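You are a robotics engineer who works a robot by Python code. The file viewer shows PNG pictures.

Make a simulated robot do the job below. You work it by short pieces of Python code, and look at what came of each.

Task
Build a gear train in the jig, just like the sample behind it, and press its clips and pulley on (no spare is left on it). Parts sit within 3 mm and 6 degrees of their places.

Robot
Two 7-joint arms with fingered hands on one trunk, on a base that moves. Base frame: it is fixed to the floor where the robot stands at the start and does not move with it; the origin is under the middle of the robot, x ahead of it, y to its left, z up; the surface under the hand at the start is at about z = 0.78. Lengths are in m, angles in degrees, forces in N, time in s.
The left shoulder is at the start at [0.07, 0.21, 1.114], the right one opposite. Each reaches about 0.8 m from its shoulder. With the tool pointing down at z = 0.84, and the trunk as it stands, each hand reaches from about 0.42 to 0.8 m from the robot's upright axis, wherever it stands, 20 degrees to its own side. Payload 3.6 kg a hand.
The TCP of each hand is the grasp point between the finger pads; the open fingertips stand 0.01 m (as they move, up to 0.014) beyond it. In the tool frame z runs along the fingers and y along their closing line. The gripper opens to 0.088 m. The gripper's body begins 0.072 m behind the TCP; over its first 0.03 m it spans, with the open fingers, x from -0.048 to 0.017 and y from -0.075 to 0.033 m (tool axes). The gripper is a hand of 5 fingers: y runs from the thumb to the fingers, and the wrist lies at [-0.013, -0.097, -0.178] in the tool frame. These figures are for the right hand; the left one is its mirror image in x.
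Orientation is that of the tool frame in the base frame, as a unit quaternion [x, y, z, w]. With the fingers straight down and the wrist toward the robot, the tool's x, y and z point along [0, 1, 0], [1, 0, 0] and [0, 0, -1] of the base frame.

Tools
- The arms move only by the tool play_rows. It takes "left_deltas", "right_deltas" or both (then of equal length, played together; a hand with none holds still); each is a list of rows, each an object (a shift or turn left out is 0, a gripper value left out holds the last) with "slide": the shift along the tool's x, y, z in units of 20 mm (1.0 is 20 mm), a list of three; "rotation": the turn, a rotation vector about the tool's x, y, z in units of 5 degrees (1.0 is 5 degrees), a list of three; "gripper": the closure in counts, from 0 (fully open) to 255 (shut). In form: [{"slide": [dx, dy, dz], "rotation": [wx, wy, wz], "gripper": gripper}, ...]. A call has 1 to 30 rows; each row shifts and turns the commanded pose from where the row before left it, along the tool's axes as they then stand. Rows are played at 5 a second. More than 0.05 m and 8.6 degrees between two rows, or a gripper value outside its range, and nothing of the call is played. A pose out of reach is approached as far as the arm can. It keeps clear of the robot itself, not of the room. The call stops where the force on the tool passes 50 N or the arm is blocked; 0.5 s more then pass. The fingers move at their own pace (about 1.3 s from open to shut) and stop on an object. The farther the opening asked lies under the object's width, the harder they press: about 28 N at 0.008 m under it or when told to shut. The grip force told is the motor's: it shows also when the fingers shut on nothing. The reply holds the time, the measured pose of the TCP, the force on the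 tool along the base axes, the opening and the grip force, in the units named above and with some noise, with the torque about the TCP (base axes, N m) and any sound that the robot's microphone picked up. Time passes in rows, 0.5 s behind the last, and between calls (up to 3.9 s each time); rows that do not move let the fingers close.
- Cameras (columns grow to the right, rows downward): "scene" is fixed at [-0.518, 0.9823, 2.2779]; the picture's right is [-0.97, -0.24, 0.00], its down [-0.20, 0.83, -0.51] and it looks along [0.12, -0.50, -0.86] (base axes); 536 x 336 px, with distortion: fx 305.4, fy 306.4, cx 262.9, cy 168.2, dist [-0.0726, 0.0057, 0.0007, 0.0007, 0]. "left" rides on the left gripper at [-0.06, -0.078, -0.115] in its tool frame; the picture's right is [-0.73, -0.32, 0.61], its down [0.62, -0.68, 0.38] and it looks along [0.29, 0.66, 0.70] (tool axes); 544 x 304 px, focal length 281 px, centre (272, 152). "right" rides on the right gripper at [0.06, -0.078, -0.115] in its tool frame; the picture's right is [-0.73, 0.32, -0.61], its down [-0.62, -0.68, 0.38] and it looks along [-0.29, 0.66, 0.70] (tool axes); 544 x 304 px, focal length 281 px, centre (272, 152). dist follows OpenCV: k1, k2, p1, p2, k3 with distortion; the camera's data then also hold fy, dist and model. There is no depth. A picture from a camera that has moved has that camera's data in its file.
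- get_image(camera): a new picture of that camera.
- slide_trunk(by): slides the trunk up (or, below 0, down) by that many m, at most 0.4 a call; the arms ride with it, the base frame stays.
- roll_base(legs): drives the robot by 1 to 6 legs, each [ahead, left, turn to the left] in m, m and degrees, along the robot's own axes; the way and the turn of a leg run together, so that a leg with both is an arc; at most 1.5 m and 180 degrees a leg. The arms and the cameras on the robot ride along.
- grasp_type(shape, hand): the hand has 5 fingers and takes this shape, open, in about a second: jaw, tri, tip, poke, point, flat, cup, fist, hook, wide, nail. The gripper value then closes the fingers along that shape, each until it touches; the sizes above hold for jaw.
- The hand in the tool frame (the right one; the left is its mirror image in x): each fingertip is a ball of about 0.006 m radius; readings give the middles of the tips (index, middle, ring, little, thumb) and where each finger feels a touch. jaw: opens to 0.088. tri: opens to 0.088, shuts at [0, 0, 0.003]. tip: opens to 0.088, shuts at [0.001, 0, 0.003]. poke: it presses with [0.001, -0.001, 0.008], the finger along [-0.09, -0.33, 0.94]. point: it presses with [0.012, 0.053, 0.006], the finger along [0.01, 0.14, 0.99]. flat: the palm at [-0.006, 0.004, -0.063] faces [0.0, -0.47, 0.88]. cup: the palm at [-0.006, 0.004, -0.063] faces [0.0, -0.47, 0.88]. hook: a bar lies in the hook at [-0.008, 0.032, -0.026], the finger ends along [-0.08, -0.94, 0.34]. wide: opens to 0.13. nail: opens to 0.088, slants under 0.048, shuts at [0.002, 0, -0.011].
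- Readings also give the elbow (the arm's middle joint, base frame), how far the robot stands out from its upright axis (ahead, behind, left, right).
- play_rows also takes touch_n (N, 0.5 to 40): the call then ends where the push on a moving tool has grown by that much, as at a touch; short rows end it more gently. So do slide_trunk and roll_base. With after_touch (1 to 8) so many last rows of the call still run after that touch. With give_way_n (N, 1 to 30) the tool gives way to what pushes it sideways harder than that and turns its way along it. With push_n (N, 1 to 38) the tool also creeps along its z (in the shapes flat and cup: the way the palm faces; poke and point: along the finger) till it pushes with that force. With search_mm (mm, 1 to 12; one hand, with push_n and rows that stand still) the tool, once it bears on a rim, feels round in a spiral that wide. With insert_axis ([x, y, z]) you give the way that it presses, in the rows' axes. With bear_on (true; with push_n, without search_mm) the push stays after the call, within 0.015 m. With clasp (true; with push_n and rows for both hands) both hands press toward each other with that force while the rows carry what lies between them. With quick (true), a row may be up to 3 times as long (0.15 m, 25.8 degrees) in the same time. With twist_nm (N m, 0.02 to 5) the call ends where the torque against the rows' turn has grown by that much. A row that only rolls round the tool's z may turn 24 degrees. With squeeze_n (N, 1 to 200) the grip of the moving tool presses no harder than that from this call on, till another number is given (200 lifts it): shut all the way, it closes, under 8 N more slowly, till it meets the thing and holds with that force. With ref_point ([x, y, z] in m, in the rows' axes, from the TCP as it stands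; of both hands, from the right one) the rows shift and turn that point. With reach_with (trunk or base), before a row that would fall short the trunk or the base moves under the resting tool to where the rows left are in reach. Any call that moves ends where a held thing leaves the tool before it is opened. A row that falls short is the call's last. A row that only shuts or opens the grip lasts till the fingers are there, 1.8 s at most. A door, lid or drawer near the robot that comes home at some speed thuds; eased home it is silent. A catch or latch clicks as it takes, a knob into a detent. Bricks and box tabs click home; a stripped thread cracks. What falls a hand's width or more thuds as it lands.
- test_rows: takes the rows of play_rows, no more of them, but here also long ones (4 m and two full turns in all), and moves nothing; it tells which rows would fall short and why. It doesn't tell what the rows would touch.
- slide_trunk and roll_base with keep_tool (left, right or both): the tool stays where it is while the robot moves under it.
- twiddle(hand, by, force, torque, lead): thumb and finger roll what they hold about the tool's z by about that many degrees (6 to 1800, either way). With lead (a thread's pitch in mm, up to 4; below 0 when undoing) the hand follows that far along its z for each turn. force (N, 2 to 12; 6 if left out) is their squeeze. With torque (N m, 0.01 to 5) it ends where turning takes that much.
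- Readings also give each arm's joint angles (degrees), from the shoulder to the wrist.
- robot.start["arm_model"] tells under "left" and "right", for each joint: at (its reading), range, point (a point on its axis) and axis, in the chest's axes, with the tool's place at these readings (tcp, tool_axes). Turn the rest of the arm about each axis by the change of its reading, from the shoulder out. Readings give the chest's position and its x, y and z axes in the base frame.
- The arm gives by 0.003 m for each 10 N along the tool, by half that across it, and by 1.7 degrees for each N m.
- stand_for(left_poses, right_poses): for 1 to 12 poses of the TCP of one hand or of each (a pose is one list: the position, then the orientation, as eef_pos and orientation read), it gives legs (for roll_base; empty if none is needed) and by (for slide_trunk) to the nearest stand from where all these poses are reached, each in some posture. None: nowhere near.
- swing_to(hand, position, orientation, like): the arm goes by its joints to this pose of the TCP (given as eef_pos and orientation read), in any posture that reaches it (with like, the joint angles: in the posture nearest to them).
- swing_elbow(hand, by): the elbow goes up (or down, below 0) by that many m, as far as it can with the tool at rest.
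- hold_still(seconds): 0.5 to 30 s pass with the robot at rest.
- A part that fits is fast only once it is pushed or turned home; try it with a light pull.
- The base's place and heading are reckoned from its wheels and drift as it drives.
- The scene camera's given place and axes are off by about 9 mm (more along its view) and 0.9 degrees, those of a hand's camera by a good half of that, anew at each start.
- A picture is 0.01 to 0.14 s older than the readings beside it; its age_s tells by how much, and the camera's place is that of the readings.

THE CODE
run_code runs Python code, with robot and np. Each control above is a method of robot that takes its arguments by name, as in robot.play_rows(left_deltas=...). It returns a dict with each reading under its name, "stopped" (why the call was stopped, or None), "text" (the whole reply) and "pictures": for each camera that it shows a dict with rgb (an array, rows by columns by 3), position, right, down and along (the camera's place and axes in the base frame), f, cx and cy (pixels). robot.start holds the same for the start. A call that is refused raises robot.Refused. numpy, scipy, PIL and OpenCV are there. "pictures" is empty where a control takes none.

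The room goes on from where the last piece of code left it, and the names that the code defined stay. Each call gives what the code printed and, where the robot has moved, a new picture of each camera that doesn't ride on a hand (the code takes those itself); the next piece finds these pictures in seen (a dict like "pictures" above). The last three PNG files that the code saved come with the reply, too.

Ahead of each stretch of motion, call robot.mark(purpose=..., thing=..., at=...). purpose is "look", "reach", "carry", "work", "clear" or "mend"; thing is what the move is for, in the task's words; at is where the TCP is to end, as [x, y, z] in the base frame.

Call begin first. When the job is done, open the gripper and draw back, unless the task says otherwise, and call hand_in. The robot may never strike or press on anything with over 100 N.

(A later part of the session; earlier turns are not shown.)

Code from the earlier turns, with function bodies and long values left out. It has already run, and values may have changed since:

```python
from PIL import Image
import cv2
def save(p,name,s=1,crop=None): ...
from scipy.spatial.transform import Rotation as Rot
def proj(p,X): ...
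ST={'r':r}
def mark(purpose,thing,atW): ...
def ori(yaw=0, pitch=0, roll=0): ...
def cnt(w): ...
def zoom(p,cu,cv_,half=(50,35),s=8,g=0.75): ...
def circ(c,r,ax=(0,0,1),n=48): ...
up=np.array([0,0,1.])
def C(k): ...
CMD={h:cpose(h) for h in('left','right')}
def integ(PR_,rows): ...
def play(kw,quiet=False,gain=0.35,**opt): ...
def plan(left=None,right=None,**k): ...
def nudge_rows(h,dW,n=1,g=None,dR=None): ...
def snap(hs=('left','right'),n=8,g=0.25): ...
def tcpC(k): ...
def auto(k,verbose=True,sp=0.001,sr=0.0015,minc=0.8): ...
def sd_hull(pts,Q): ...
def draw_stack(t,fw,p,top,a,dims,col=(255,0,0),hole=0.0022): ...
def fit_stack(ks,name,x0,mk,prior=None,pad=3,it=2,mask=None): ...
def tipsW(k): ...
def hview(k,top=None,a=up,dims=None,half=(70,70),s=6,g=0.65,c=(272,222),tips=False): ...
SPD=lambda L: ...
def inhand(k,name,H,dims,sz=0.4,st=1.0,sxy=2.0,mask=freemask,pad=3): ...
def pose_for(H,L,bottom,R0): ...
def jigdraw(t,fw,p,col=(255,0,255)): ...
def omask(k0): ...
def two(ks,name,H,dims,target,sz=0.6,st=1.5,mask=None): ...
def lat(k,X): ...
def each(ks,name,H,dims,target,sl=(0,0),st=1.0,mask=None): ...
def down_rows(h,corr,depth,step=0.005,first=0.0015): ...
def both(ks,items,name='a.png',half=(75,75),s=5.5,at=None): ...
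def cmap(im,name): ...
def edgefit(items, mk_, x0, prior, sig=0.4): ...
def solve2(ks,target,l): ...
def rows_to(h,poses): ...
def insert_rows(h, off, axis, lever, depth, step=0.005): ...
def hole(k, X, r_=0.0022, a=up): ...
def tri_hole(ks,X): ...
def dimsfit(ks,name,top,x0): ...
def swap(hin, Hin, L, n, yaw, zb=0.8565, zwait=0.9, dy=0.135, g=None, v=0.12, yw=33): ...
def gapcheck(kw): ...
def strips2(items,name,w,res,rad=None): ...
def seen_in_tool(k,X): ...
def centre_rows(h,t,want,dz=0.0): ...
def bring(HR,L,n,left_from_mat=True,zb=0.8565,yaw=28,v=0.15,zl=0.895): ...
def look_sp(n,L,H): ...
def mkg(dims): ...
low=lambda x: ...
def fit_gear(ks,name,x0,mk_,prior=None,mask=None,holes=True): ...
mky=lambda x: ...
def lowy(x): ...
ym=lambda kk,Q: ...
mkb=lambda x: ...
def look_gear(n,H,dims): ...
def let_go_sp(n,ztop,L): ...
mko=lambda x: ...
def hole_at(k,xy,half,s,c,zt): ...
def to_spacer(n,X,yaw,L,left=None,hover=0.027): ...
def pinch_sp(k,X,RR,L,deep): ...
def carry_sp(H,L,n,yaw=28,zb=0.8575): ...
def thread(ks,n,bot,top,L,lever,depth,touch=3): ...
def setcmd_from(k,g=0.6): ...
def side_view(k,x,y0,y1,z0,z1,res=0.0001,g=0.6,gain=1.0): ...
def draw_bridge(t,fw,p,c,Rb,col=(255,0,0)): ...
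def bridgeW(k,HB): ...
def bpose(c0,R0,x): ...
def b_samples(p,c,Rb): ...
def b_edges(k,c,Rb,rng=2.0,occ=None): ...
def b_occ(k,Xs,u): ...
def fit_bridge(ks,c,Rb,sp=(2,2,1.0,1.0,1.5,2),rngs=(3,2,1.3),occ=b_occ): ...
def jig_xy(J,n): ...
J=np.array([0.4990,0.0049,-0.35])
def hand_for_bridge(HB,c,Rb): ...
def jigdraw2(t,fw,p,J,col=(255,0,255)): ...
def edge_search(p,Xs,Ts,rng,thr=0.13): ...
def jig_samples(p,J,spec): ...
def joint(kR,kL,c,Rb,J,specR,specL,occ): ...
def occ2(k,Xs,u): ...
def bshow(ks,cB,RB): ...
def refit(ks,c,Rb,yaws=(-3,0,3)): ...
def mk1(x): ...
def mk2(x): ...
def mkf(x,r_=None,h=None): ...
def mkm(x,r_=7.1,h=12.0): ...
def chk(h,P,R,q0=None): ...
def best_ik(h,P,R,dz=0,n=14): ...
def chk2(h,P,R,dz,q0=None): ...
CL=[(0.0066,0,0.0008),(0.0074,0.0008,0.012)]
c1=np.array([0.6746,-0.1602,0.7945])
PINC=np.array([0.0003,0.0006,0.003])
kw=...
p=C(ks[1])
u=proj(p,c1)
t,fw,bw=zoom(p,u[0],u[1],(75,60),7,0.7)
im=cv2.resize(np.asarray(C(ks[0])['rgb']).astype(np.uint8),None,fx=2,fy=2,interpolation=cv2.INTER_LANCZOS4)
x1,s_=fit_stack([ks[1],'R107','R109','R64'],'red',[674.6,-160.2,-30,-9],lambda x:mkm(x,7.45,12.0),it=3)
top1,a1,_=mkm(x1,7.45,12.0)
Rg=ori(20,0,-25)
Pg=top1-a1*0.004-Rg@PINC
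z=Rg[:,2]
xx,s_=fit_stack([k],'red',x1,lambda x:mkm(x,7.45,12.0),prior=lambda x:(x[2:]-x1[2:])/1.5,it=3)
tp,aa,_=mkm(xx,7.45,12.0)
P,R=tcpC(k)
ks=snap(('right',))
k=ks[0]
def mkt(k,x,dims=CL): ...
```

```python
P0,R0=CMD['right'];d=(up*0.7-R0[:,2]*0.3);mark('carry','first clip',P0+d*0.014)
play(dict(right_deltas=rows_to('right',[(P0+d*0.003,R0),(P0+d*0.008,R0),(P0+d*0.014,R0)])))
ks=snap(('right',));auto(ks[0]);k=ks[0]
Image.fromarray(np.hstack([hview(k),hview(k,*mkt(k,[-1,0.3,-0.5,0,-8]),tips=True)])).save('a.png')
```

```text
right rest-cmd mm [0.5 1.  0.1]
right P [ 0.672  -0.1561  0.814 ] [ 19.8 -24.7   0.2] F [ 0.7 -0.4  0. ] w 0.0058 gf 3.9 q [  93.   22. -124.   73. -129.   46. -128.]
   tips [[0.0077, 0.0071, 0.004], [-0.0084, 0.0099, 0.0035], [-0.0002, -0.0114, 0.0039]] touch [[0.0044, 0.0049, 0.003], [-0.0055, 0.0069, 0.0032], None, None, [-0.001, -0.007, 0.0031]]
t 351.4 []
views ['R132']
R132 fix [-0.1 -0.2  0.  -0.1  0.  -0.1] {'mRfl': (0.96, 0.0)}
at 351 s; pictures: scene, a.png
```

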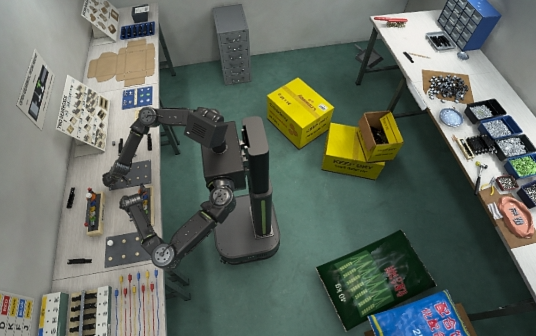

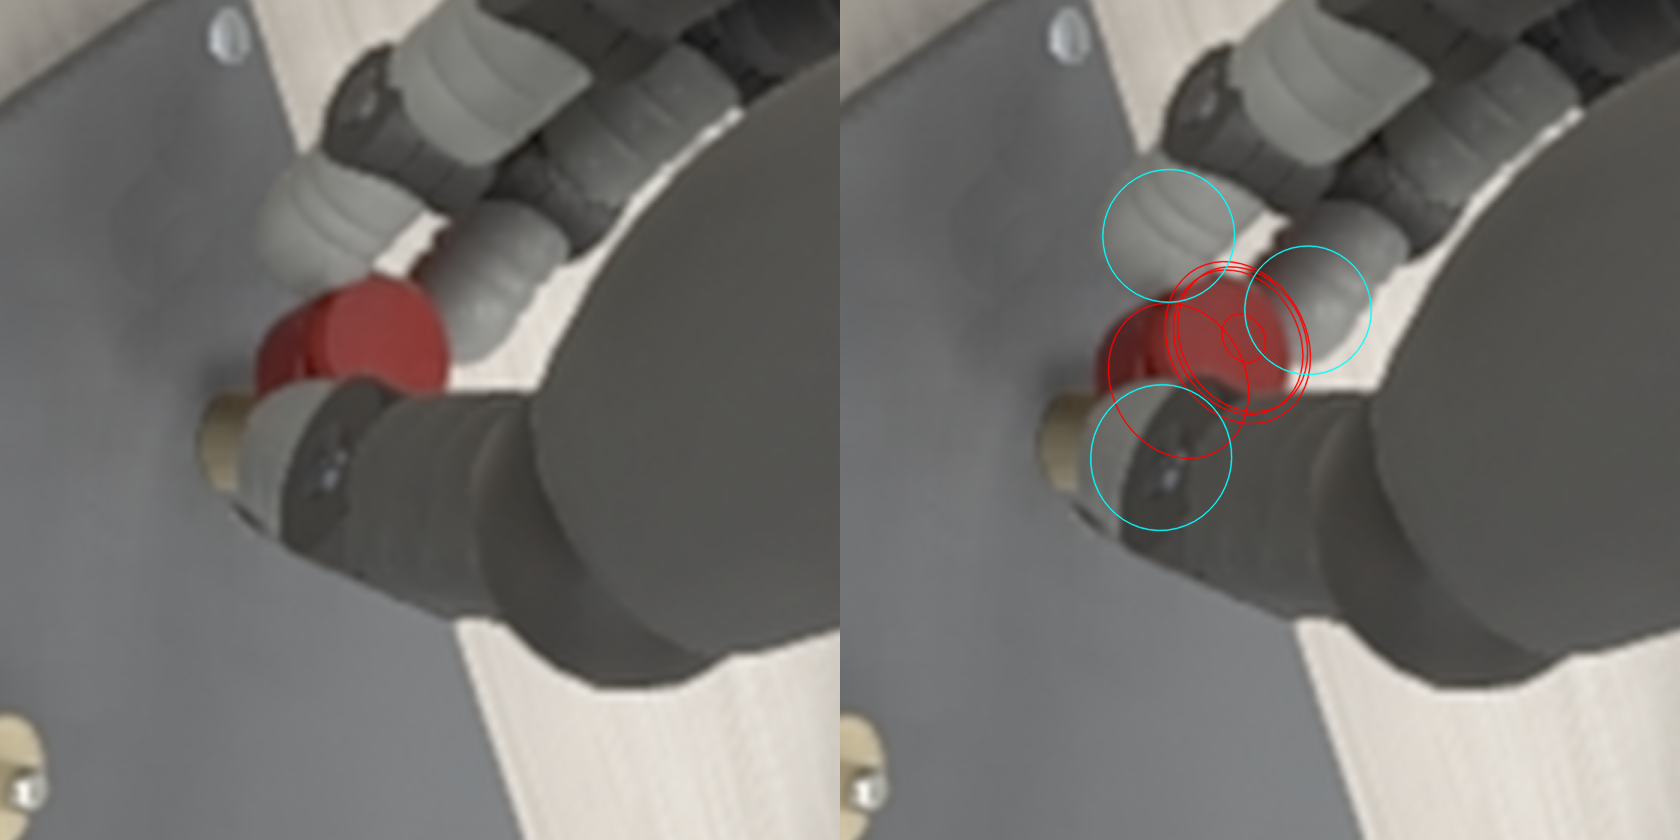

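```python
Ru=ori(10,0,0);spot=np.array([0.667,-0.150,0.7857])
topt=np.array([-0.0008,0.0006,0.0009])
Pd=spot+up*0.012-Ru@topt;print(Pd)
mark('carry','first clip',Pd)
P0,R0=CMD['right']
kw=plan(right=[(Pd+up*0.006,Ru)],v=0.08,n=5)
rows=kw['right_deltas'];CM0=CMD['right'];CMD['right']=integ(CM0,rows)
rows=rows+rows_to('right',[(Pd+up*0.003,Ru),(Pd+up*0.001,Ru),(Pd-up*0.0003,Ru)]);CMD['right']=CM0
play(dict(right_deltas=rows))
ks=snap(('right',));auto(ks[0]);k=ks[0]
Image.fromarray(np.hstack([hview(k),hview(k,spot+up*0.012,up,CL,tips=True)])).save('a.png')
```

```text
[ 0.6663 -0.1493  0.7986]
   right rest-cmd mm [0.  0.8 0.6]
right P [ 0.6663 -0.1485  0.7989] [10.1  0.  -0.2] F [ 0.4 -0.5  2.8] w 0.0058 gf 3.1 q [  88.   28. -116.   69. -113.   36. -129.]
   tips [[0.0077, 0.0071, 0.004], [-0.0081, 0.0105, 0.0043], [-0.0002, -0.0114, 0.0039]] touch [[0.0041, 0.0039, 0.004], [-0.0048, 0.0071, 0.0043], None, None, [-0.0014, -0.0068, 0.0024]]
t 354.0 []
views ['R133']
R133 no marks
at 354 s; pictures: scene, a.png
```

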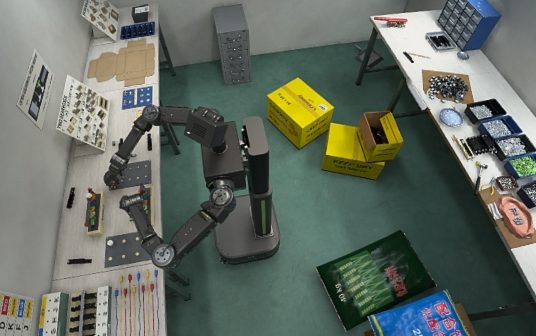

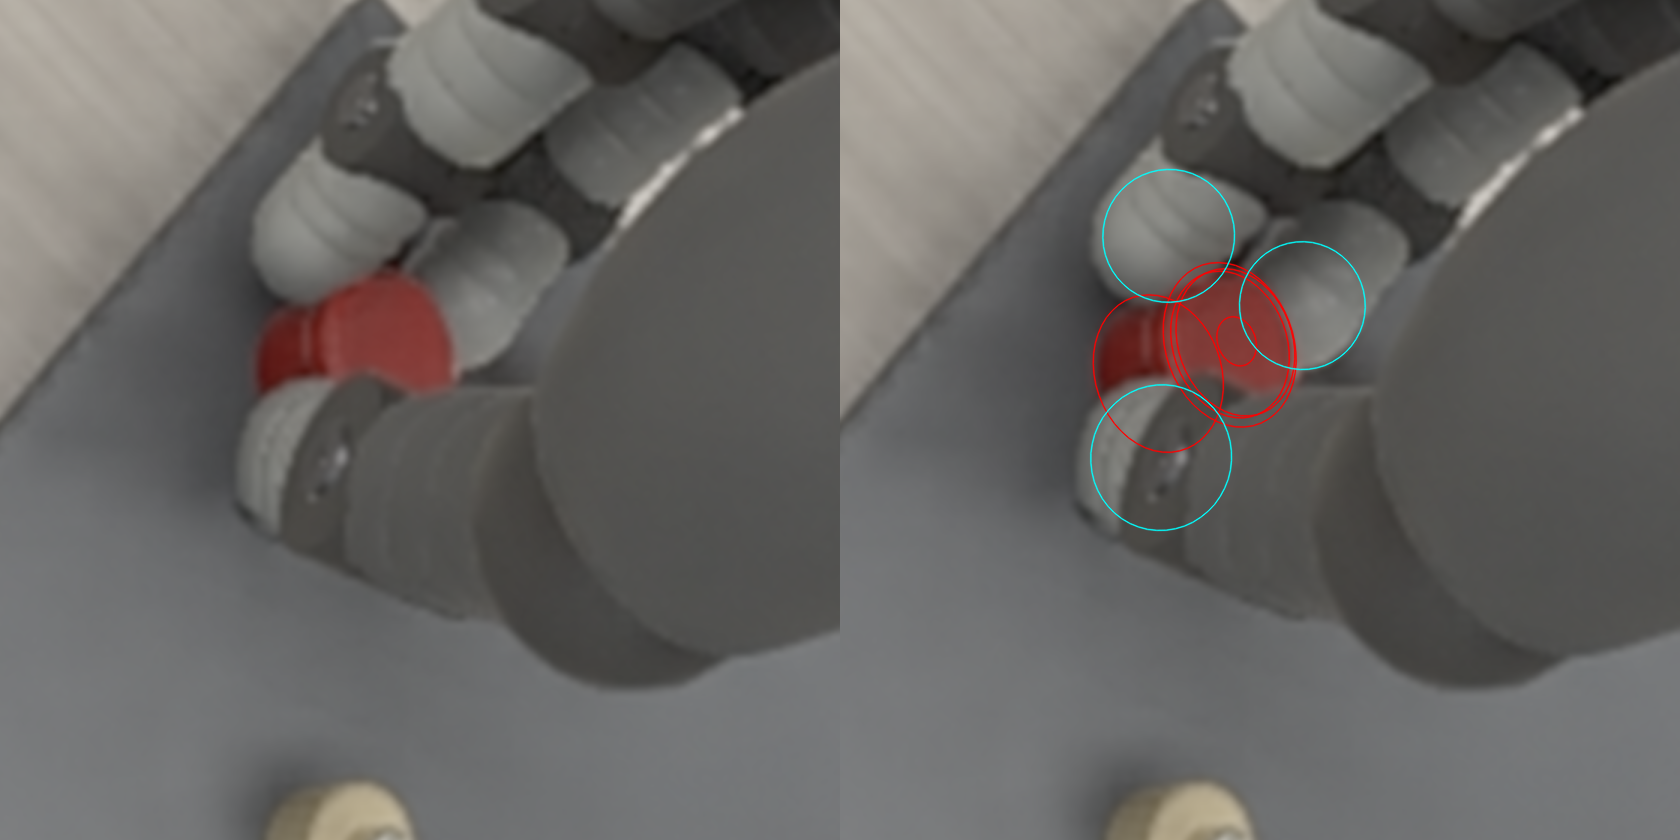

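```python
P0,R0=CMD['right'];mark('reach','first clip',np.r_[P0[:2],0.7966])
play(dict(right_deltas=[{'gripper':cnt(0.021)}]+nudge_rows('right',[-0.0003,-0.0006,0.7967-P0[2]])))
ks=snap(('right',));auto(ks[0]);k=ks[0]
def mku(x): return np.array([x[0],x[1],785.7+x[3]])/1000,up,[(x[2]/1000-0.0008,0,0.0008),(x[2]/1000,0.0008,x[3]/1000)]
def nofing(k,Q,rr=0.0075):
    p=C(k);m=np.ones(len(Q),bool);T=tipsW(k)
    m&=sd_hull(proj(p,circ(T[-1],0.0085,T[-1]-p['position'])),Q)>0
    m&=Q[:,1]<proj(p,T[-1])[1]-11
    return m
xx,s_=fit_stack([k],'red',[666.5,-150,7.4,12],mku,prior=lambda x:(x[2:]-[7.4,12])/0.1,it=3,mask=nofing);print(xx)
tp=mku(xx)[0];P,R=tcpC(k);t_=R.T@(tp-P);print('top in tool',np.round(t_*1000,1))
Image.fromarray(np.hstack([hview(k),hview(k,*mku(xx),tips=True)])).save('a.png')
```

```text
right rest-cmd mm [-0.5  0.7  0.9]
right P [ 0.6654 -0.1489  0.7976] [10.1 -0.  -0.2] F [0.8 0.6 0.7] w 0.0215 gf 0.1 q [  88.   27. -116.   69. -113.   36. -129.]
   tips [[0.0073, 0.0161, 0.003], [-0.0079, 0.0172, 0.0038], [0.0001, -0.0168, 0.0016]] touch [None, [-0.0097, 0.0148, 0.0097], None, None, None]
t 356.1 []
views ['R134']
R134 no marks
[ 665.8341 -150.8889    7.6628   11.7196]
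top in tool [-1.6 -0.2 -0.3]
at 356 s; pictures: scene, a.png
```

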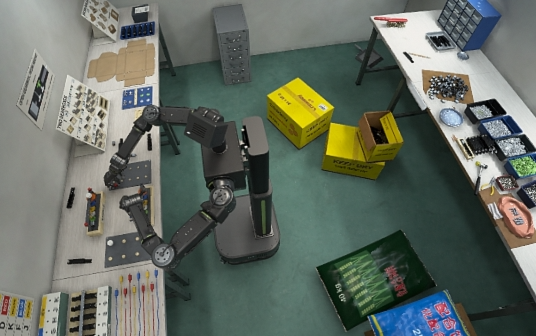

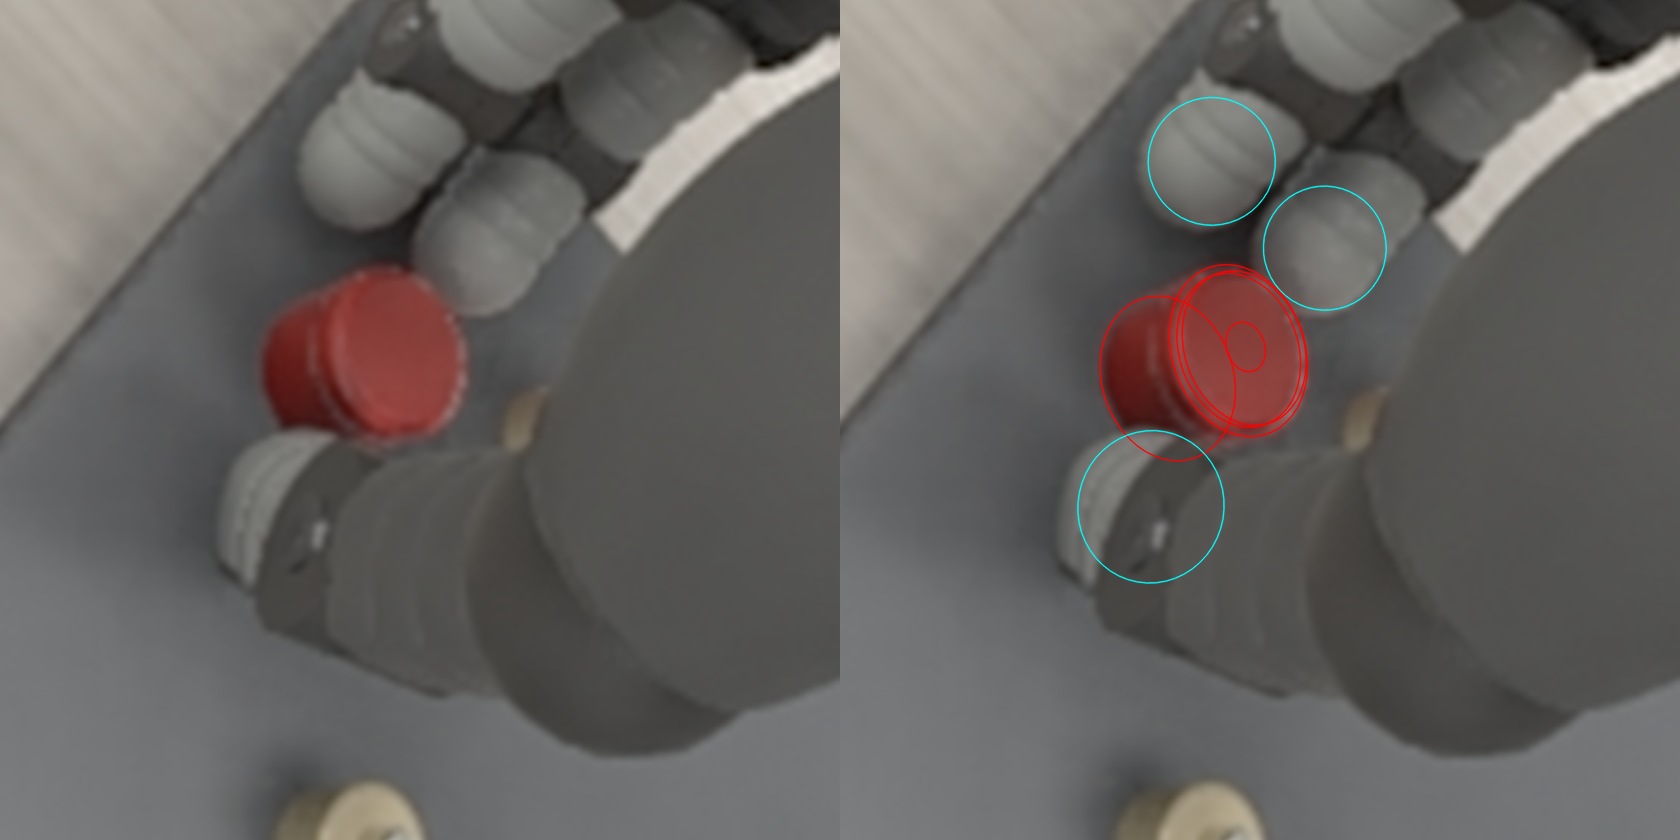

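```python
play(dict(right_deltas=centre_rows('right',(-0.0012,-0.0006),(0.0,0.0005),0.0)),squeeze_n=5)
P0,R0=CMD['right'];mark('carry','first clip',P0+up*0.012)
play(dict(right_deltas=rows_to('right',[(P0+up*0.004,R0),(P0+up*0.012,R0)])))
ks=snap(('right',));auto(ks[0]);k=ks[0]
Image.fromarray(np.hstack([hview(k),hview(k,*mkt(k,[0,0.5,-1.2,0,0]),tips=True)])).save('a.png')
```

```text
right rest-cmd mm [ 0.9 -0.3  0.7]
right P [ 0.6658 -0.151   0.7977] [10.  -0.  -0.2] F [-0.5  0.2  1.1] w 0.0096 gf 3.5 q [  88.   28. -116.   69. -113.   36. -129.]
   tips [[0.008, 0.0119, 0.0035], [-0.0075, 0.0095, 0.0033], [-0.0004, -0.0108, 0.0023]] touch [[0.0047, 0.0073, 0.0031], [-0.0062, 0.0061, 0.0052], None, None, [0.001, -0.0062, 0.0031]]
t 357.6 []
   right rest-cmd mm [ 0.3  0.4 -1.9]
right P [ 0.6655 -0.1504  0.8073] [10.  -0.  -0.2] F [-0.2  0.2 -0.7] w 0.0086 gf 4.5 q [  89.   28. -115.   70. -112.   37. -130.]
   tips [[0.0077, 0.0101, 0.0023], [-0.0066, 0.0091, 0.0042], [0.0003, -0.0125, 0.0023]] touch [[0.0053, 0.0051, 0.0028], [-0.0038, 0.0064, 0.0035], None, None, [0.0, -0.0078, 0.0025]]
t 358.7 []
views ['R135']
R135 no marks
at 359 s; pictures: scene, a.png
```

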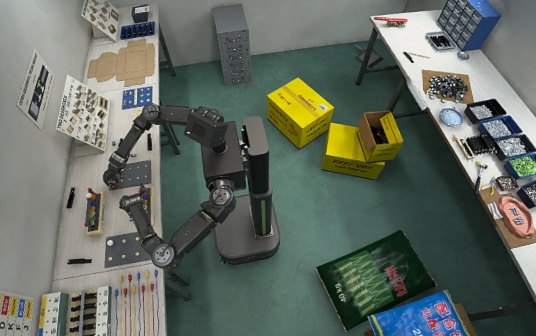

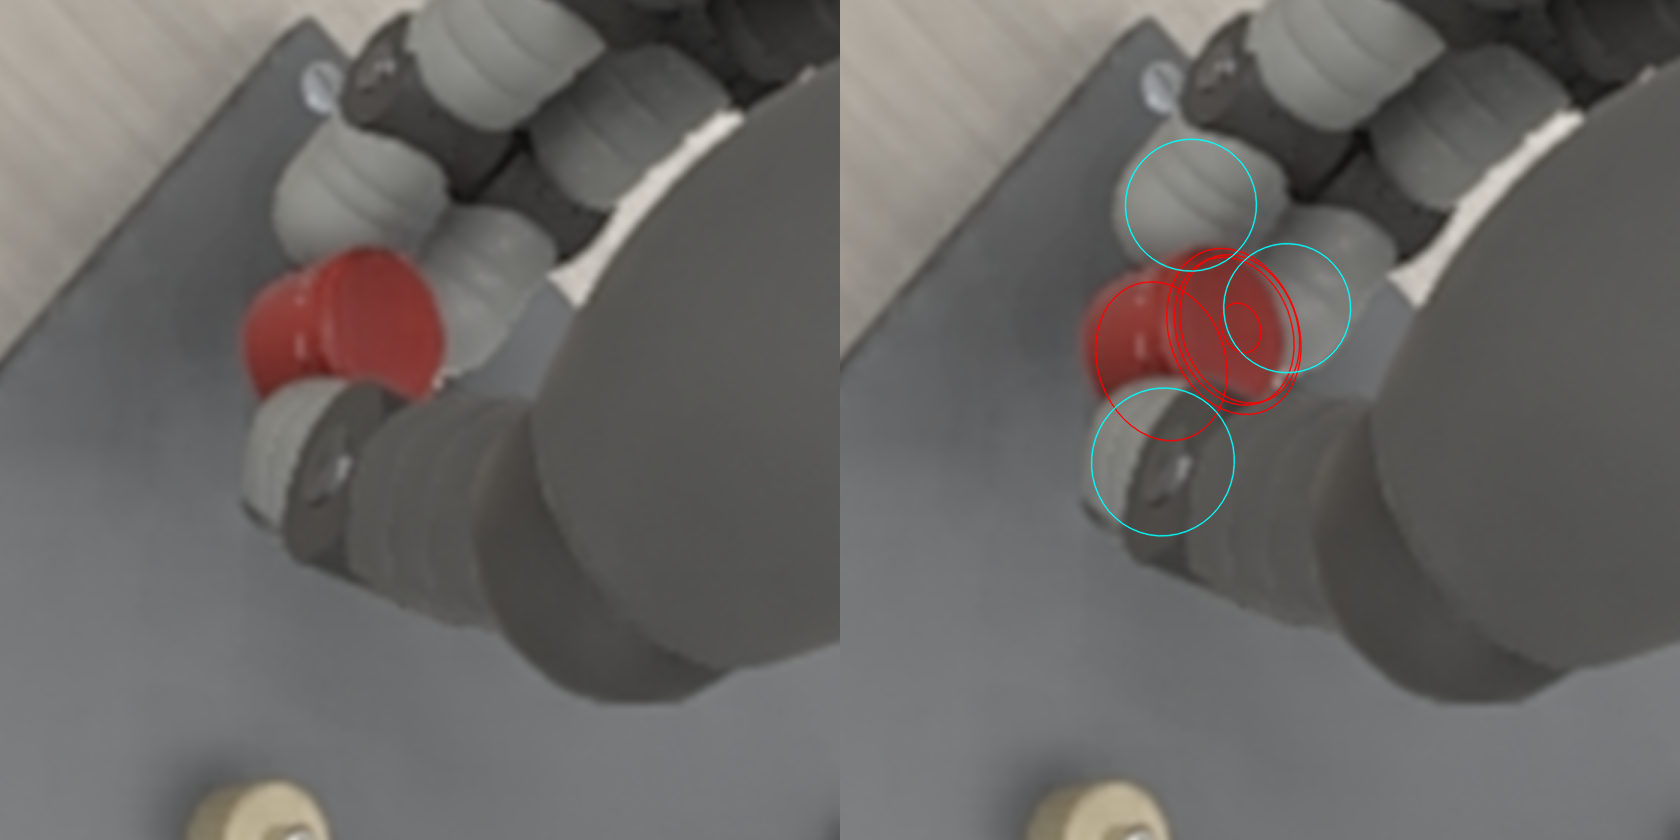

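```python
Rh=ori(22,0,0);pR=jig_xy(J,'pR');Ph=pR+up*0.866-Rh@np.array([0.0008,0.0003,0.0115])
P0,R0=CMD['right'];mark('carry','first clip',Ph)
kw=plan(right=[(np.r_[P0[:2],0.86]+[-0.02,0,0],R0),(np.r_[Ph[:2]+[0.04,-0.015],0.895],Rh),(Ph+up*0.012,Rh),(Ph,Rh)],v=0.13,rad=0.03)
print(robot.test_rows(**kw)['text'][:40]);play(kw)
ks=snap()
for k in ks: auto(k)
strips2([(ks[0],pR,0.845,0.885),(ks[1],pR,0.845,0.885)],'a.png',0.016,0.00005,[0.0028,0.0074])
both(ks,[],'b.png',half=(60,60),s=7,at=pR+up*0.865)
```

```text
every row is in reach
right fingertips a
   right rest-cmd mm [-1.6  1.1  0.3]
right P [ 0.4968 -0.0908  0.8778] [22.1 -0.  -0.2] F [ 1.  -0.3  0.4] w 0.0081 gf 5.1 q [ 101.   42. -115.  118. -128.   52. -109.]
   tips [[0.007, 0.0101, 0.0033], [-0.0074, 0.0087, 0.003], [-0.0004, -0.0119, 0.0025]] touch [[0.005, 0.0057, 0.0027], [-0.0054, 0.0058, 0.0033], None, None, [-0.0001, -0.0078, 0.003]]
t 361.8 []
views ['L136', 'R136']
L136 fix [ 0.1 -1.  -0.1 -0.4  0.4 -0.2] {'jnr': (0.94, 0.2), 'mRfl': (0.88, 0.1), 'mRnl': (0.99, 0.2)}
R136 fix [ 0.1 -0.3  0.1 -0.1 -0.1 -0. ] {'jnr': (0.97, 0.0)}
middle columns [320, 961] mm/px 0.05
at 362 s; pictures: scene, a.png, b.png
```

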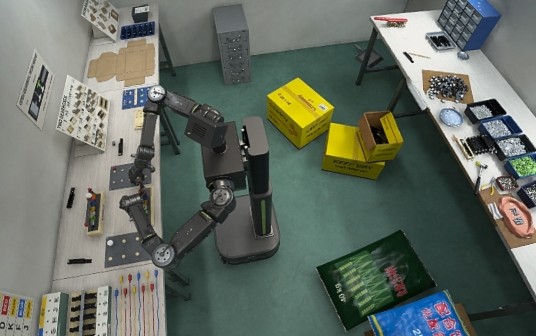

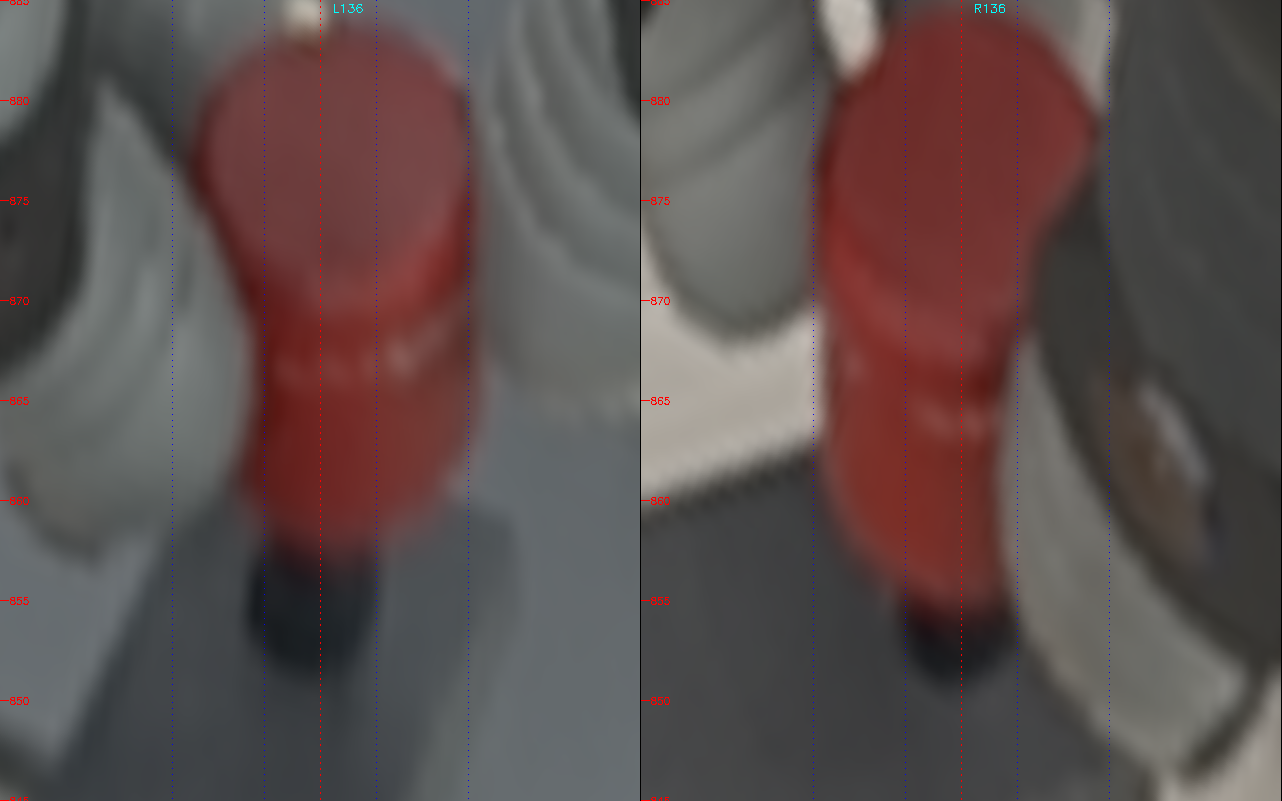

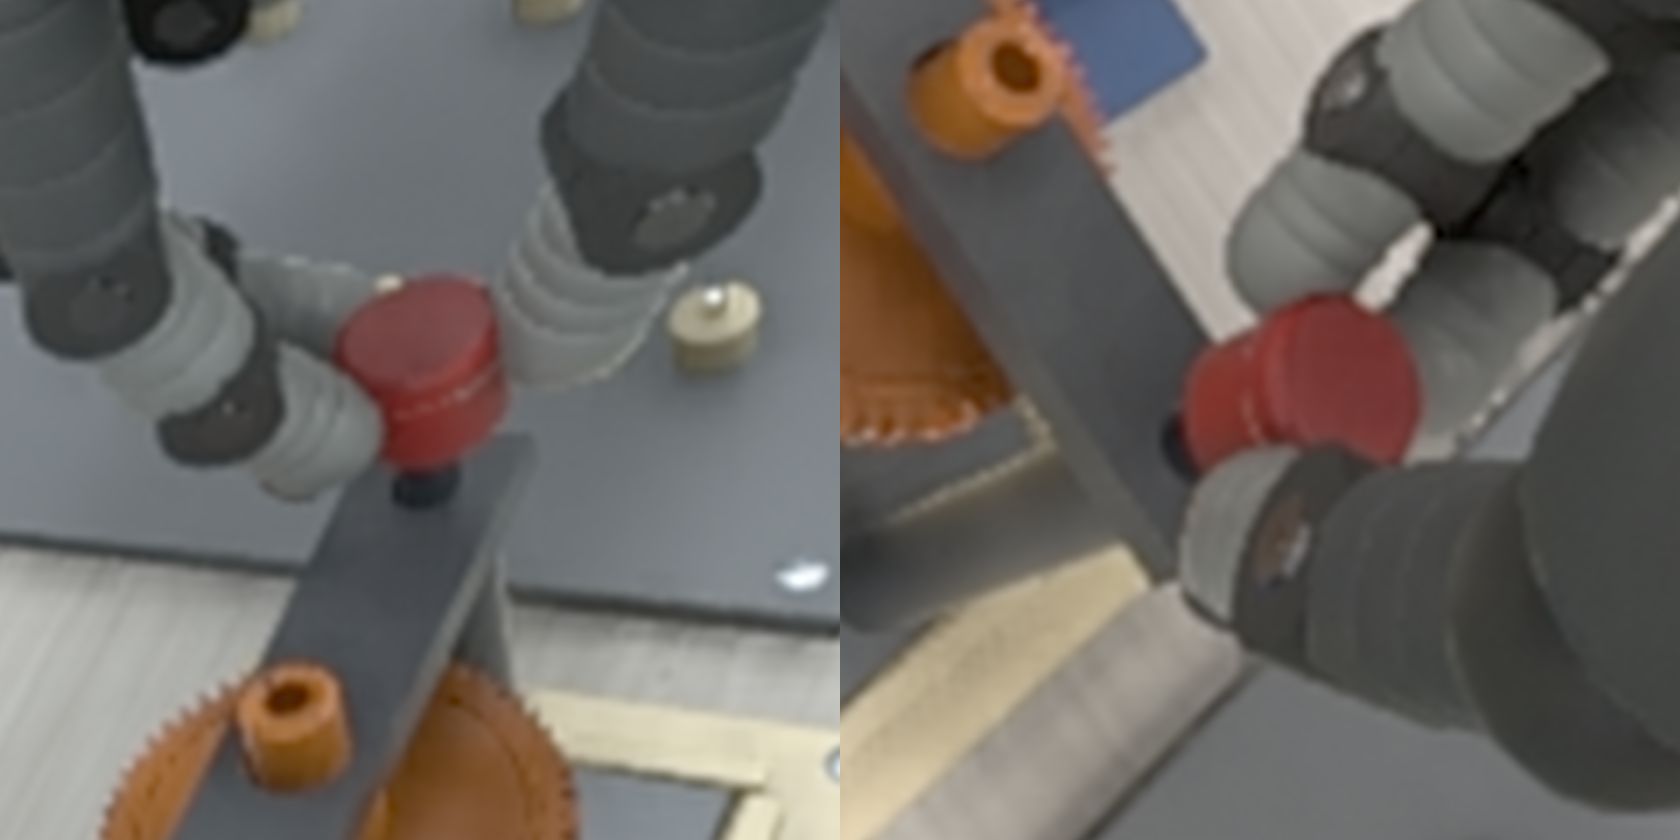

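```python
off=solve2(ks,pR,(1.25,0.35));offt=solve2(ks,pR,(1.15,0.05));print(off*1000,offt*1000)
ax=up*0.012+(offt-off)*0.5
mark('carry','first clip',CMD['right'][0]-off-up*0.012)
play(dict(right_deltas=insert_rows('right',off,ax,0.0115,0.012,0.002)),touch_n=3)
ks=snap()
for k in ks: auto(k)
strips2([(ks[0],pR,0.840,0.880),(ks[1],pR,0.840,0.880)],'a.png',0.016,0.00005,[0.0028,0.0074])
both(ks,[],'b.png',half=(60,60),s=7,at=pR+up*0.86)
```

```text
[-1.4077  0.0322  0.    ] [-1.4556  0.3573  0.    ]
   right rest-cmd mm [ 0.6 -1.4  0.6]
right P [ 0.4999 -0.0932  0.8662] [22.1  0.7  0.3] F [ 1.3 -1.4  2.1] w 0.008 gf 3.8 q [  99.   43. -115.  118. -130.   51. -109.]
   tips [[0.007, 0.0101, 0.0033], [-0.0088, 0.0104, 0.0043], [-0.0002, -0.011, 0.0033]] touch [[0.0045, 0.0071, 0.0026], [-0.0051, 0.0063, 0.0045], None, None, [-0.0002, -0.007, 0.0034]]
t 363.6 []
views ['L137', 'R137']
L137 fix [ 0.  -1.  -0.  -0.5  0.3 -0.3] {'jnr': (0.98, 0.2), 'mRfl': (0.88, 0.1), 'mRnl': (1.0, 0.2)}
R137 fix [-0.6 -0.3 -0.5 -0.3  0.3  0.7] {'jnr': (0.98, 0.3), 'wB': (0.82, 0.4)}
middle columns [320, 961] mm/px 0.05
at 364 s; pictures: scene, a.png, b.png
```

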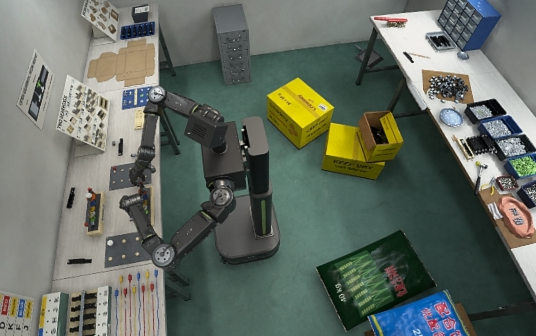

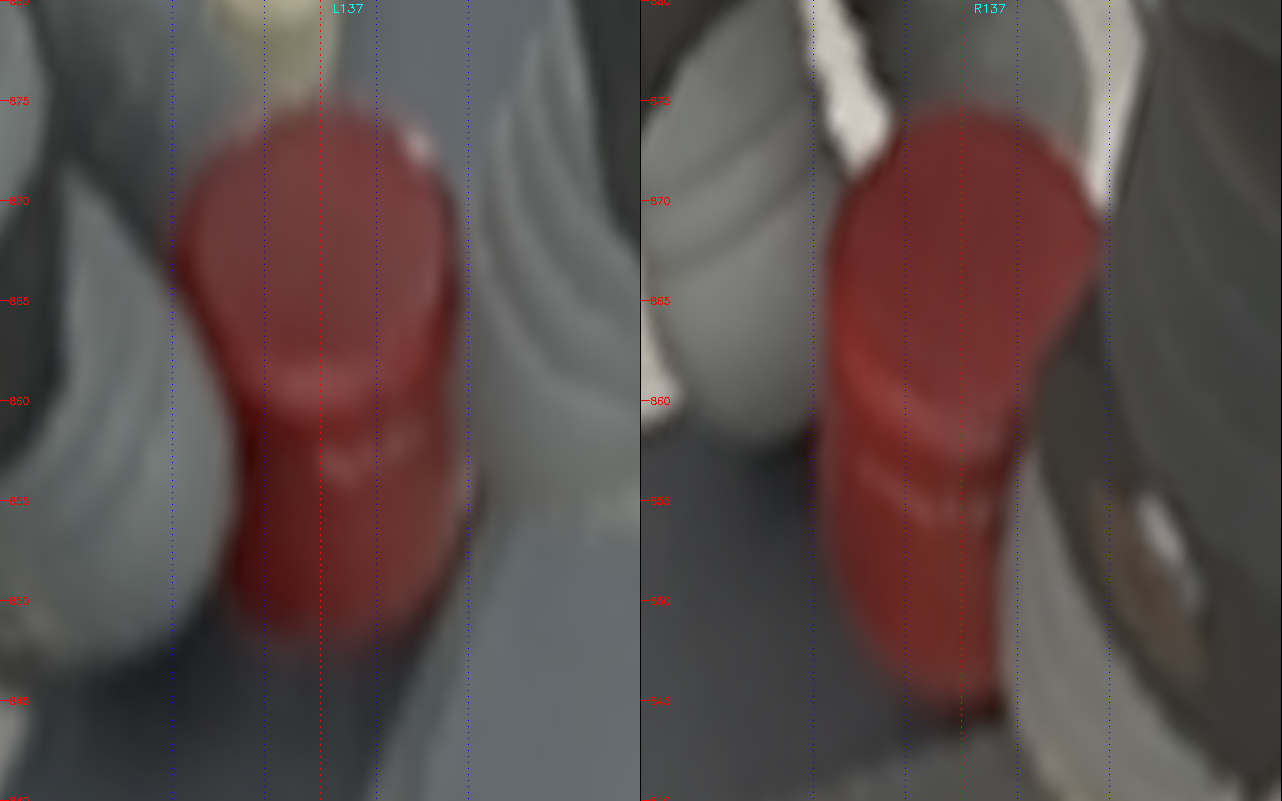

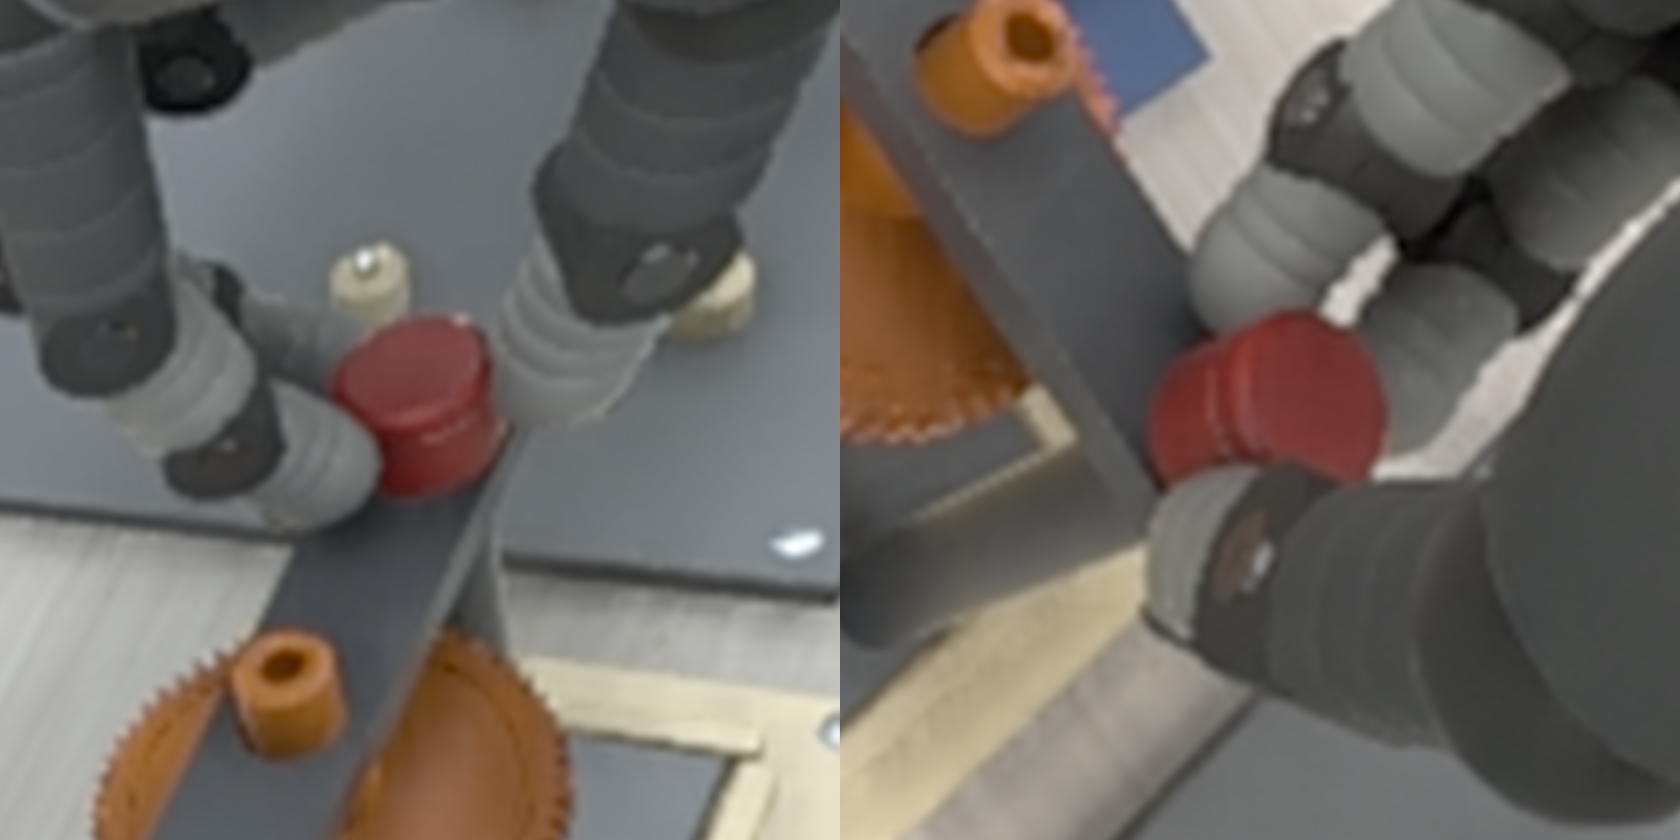

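```python
P0,R0=CMD['right'];mark('work','first clip',P0-up*0.0025)
z0=ST['r']['right_eef_pos'][2]
r=play(dict(right_deltas=[{'gripper':255}]+[{}]*7),push_n=15,squeeze_n=20)
print(r['text'][:400])
ks=snap()
for k in ks: auto(k)
strips2([(ks[0],pR,0.840,0.880),(ks[1],pR,0.840,0.880)],'a.png',0.016,0.00005,[0.0028,0.0074])
both(ks,[],'b.png',half=(60,60),s=7,at=pR+up*0.86)
```

```text
right P [ 0.4984 -0.0925  0.8639] [22.2  0.8  0.7] F [-0.9 -0.1 15.4] w 0.0078 gf 19.7 q [  98.   43. -115.  118. -132.   51. -108.]
   tips [[0.0081, 0.0091, 0.0022], [-0.0088, 0.0065, 0.0011], [-0.0006, -0.0099, 0.002]] touch [[0.0054, 0.0081, 0.005], [-0.0055, 0.0052, 0.003], None, None, [-0.0013, -0.0067, 0.0016]]
t 365.6 []
t: 365.6
left_eef_pos: [0.2598, 0.5431, 0.9153]
left_orientation: [0.756, 0.651, -0.052, 0.044]
left_contact_force: [-0.2, -0.3, 0.3]
left_mean force: [0.02, -0.09, 0.14]
left_wrist_torque: [-0.01, -0.01, 0.0]
left_width: 0.0175
left_grasp_force: 0.0
left_shape: tri
left_fingertips: [[-0.0066, 0.0152, 0.0035], [0.0074, 0.0149, 0.003], [0.0211, -0.0064, -0.0472], [0.0314, -0.0073, -0.0519], [0.0003
views ['L138', 'R138']
L138 fix [-0.2 -0.9  0.1 -0.6  0.2 -0.7] {'jnr': (0.97, 0.2), 'mRfl': (0.87, 0.1), 'mRnl': (1.0, 0.3)}
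R138 fix [-0.2  0.5 -0.6  0.   0.2  0.8] {'jnr': (0.97, 0.3), 'wB': (0.8, 0.4)}
middle columns [320, 961] mm/px 0.05
at 366 s; pictures: scene, a.png, b.png
```

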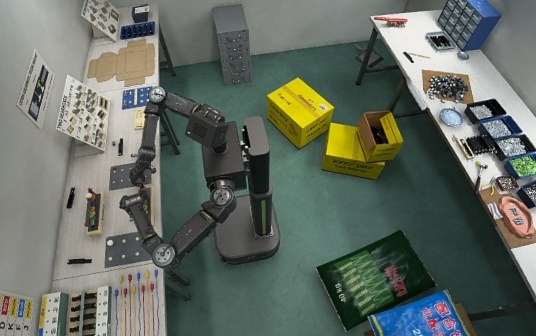

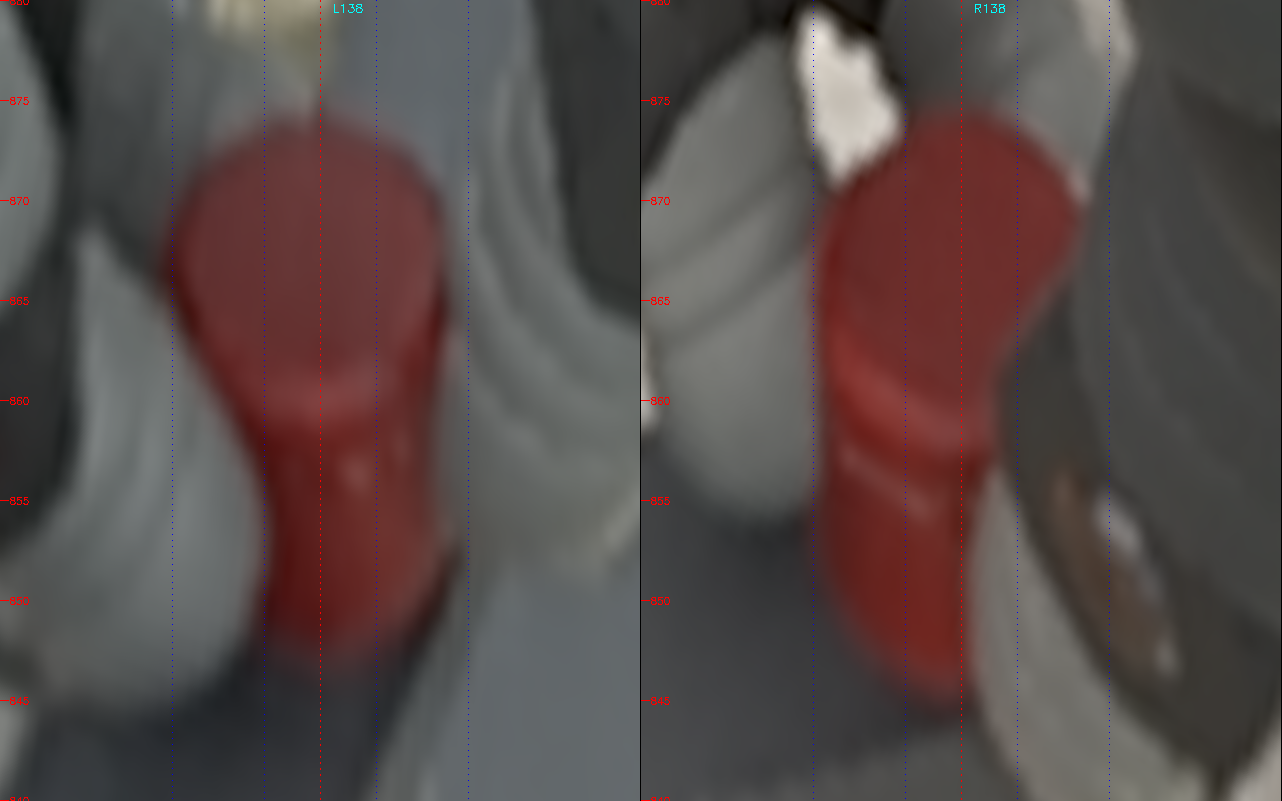

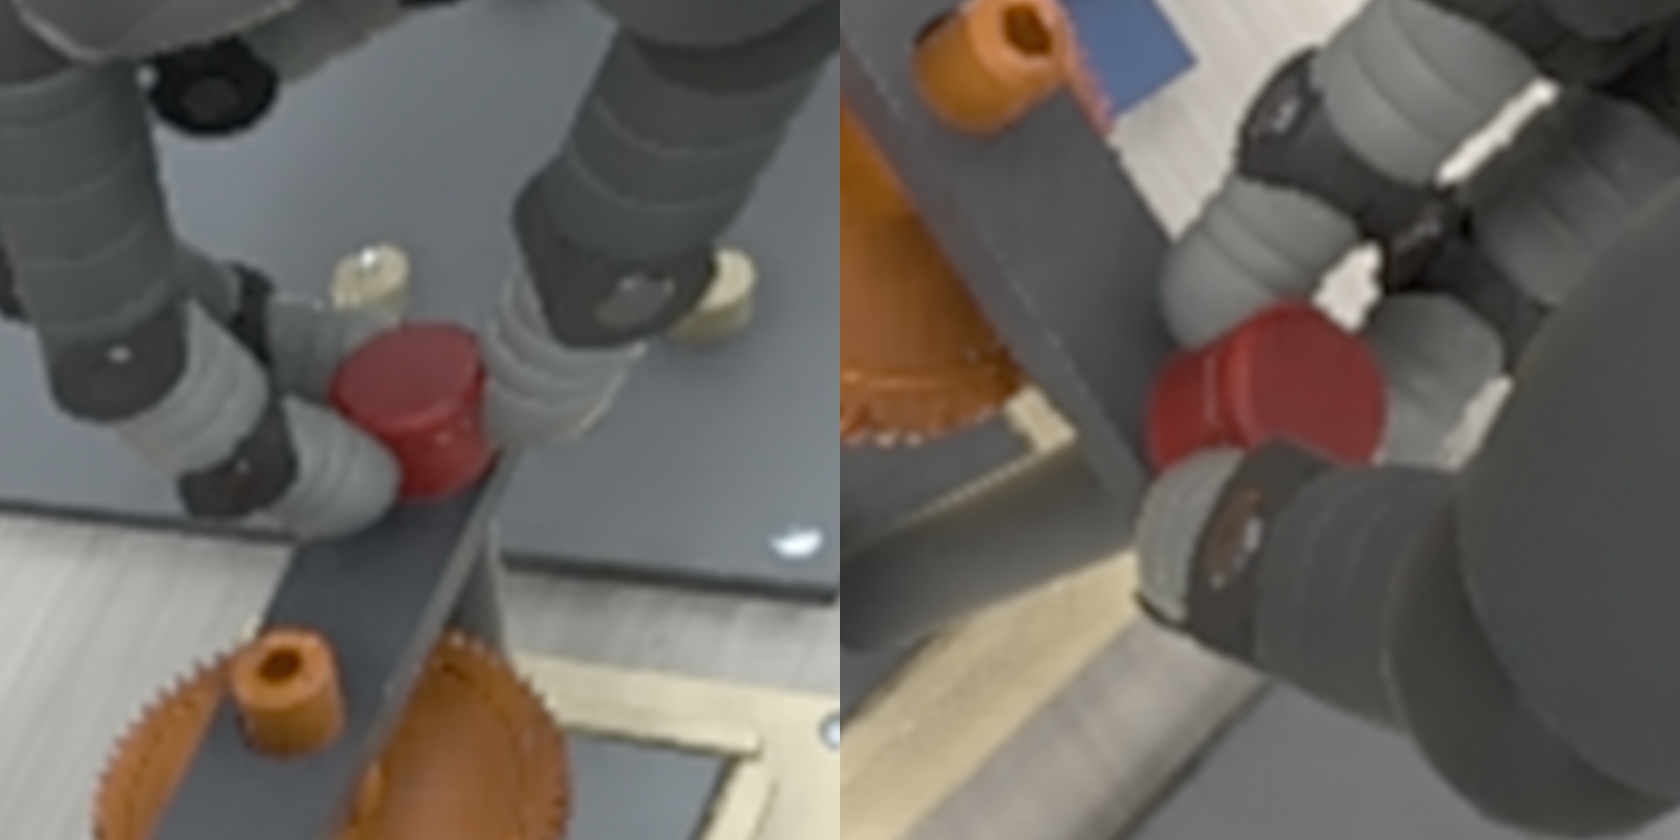

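```python
t=r['text'];print(t[t.index('right_eef_pos'):]);print(r.keys())
p=C('R129');X=np.array([0.757,-0.096,0.88])
t1,fw,bw=zoom(p,398,52,(40,40),10,0.6)
p=C('L129');t2,fw,bw=zoom(p,200,48,(40,40),10,0.6)
Image.fromarray(np.hstack([t1,t2])).save('a.png')
```

```text
right_eef_pos: [0.3069, 0.4061, 0.8634]
right_orientation: [0.369, 0.93, 0.008, -0.003]
right_contact_force: [-0.8, -0.5, 15.4]
right_mean force: [-0.11, -1.57, 11.33]
right_wrist_torque: [0.11, -0.03, 0.03]
right_width: 0.0078
right_grasp_force: 19.7
right_shape: tri
right_fingertips: [[0.0081, 0.0091, 0.0022], [-0.0088, 0.0065, 0.0011], [-0.0215, -0.004, -0.0555], [-0.031, -0.0041, -0.0593], [-0.0006, -0.0099, 0.002]]
right_touch: [[0.0054, 0.0081, 0.005], [-0.0055, 0.0052, 0.003], -, -, [-0.0013, -0.0067, 0.0016]]
right_joint angles: [98.4, 42.6, -115.2, 117.5, -131.5, 50.6, -108.4]
right_elbow: [0.2612, 0.0501, 1.1416]
right joints allow a turn about the tool's z of: [130.0, -30.0]
trunk travel left (down, up): [-0.657, 0.283]
robot x, y, heading: [-0.1854, 0.2831, 24.3]
stands out: [0.567, 0.267, 0.454, 0.47]
chest position: [-0.1896, 0.2846, 1.1185]
chest axes: [[0.9112, 0.4119, -0.0012], [-0.4119, 0.9112, -0.0001], [0.001, 0.0006, 1.0]]
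dict_keys(['stopped', 'text', 't', 'left_eef_pos', 'left_orientation', 'left_contact_force', 'left_mean force', 'left_wrist_torque', 'left_width', 'left_grasp_force', 'left_shape', 'left_fingertips', 'left_joint angles', 'left_elbow', 'right_eef_pos', 'right_orientation', 'right_contact_force', 'right_mean force', 'right_wrist_torque', 'right_width', 'right_grasp_force', 'right_shape', 'right_fingertips', 'right_touch', 'right_joint angles', 'right_elbow', "right joints allow a turn about the tool's z of", 'trunk travel left (down, up)', 'robot x, y, heading', 'stands out', 'chest position', 'chest axes', 'pictures'])
at 366 s; pictures: a.png
```

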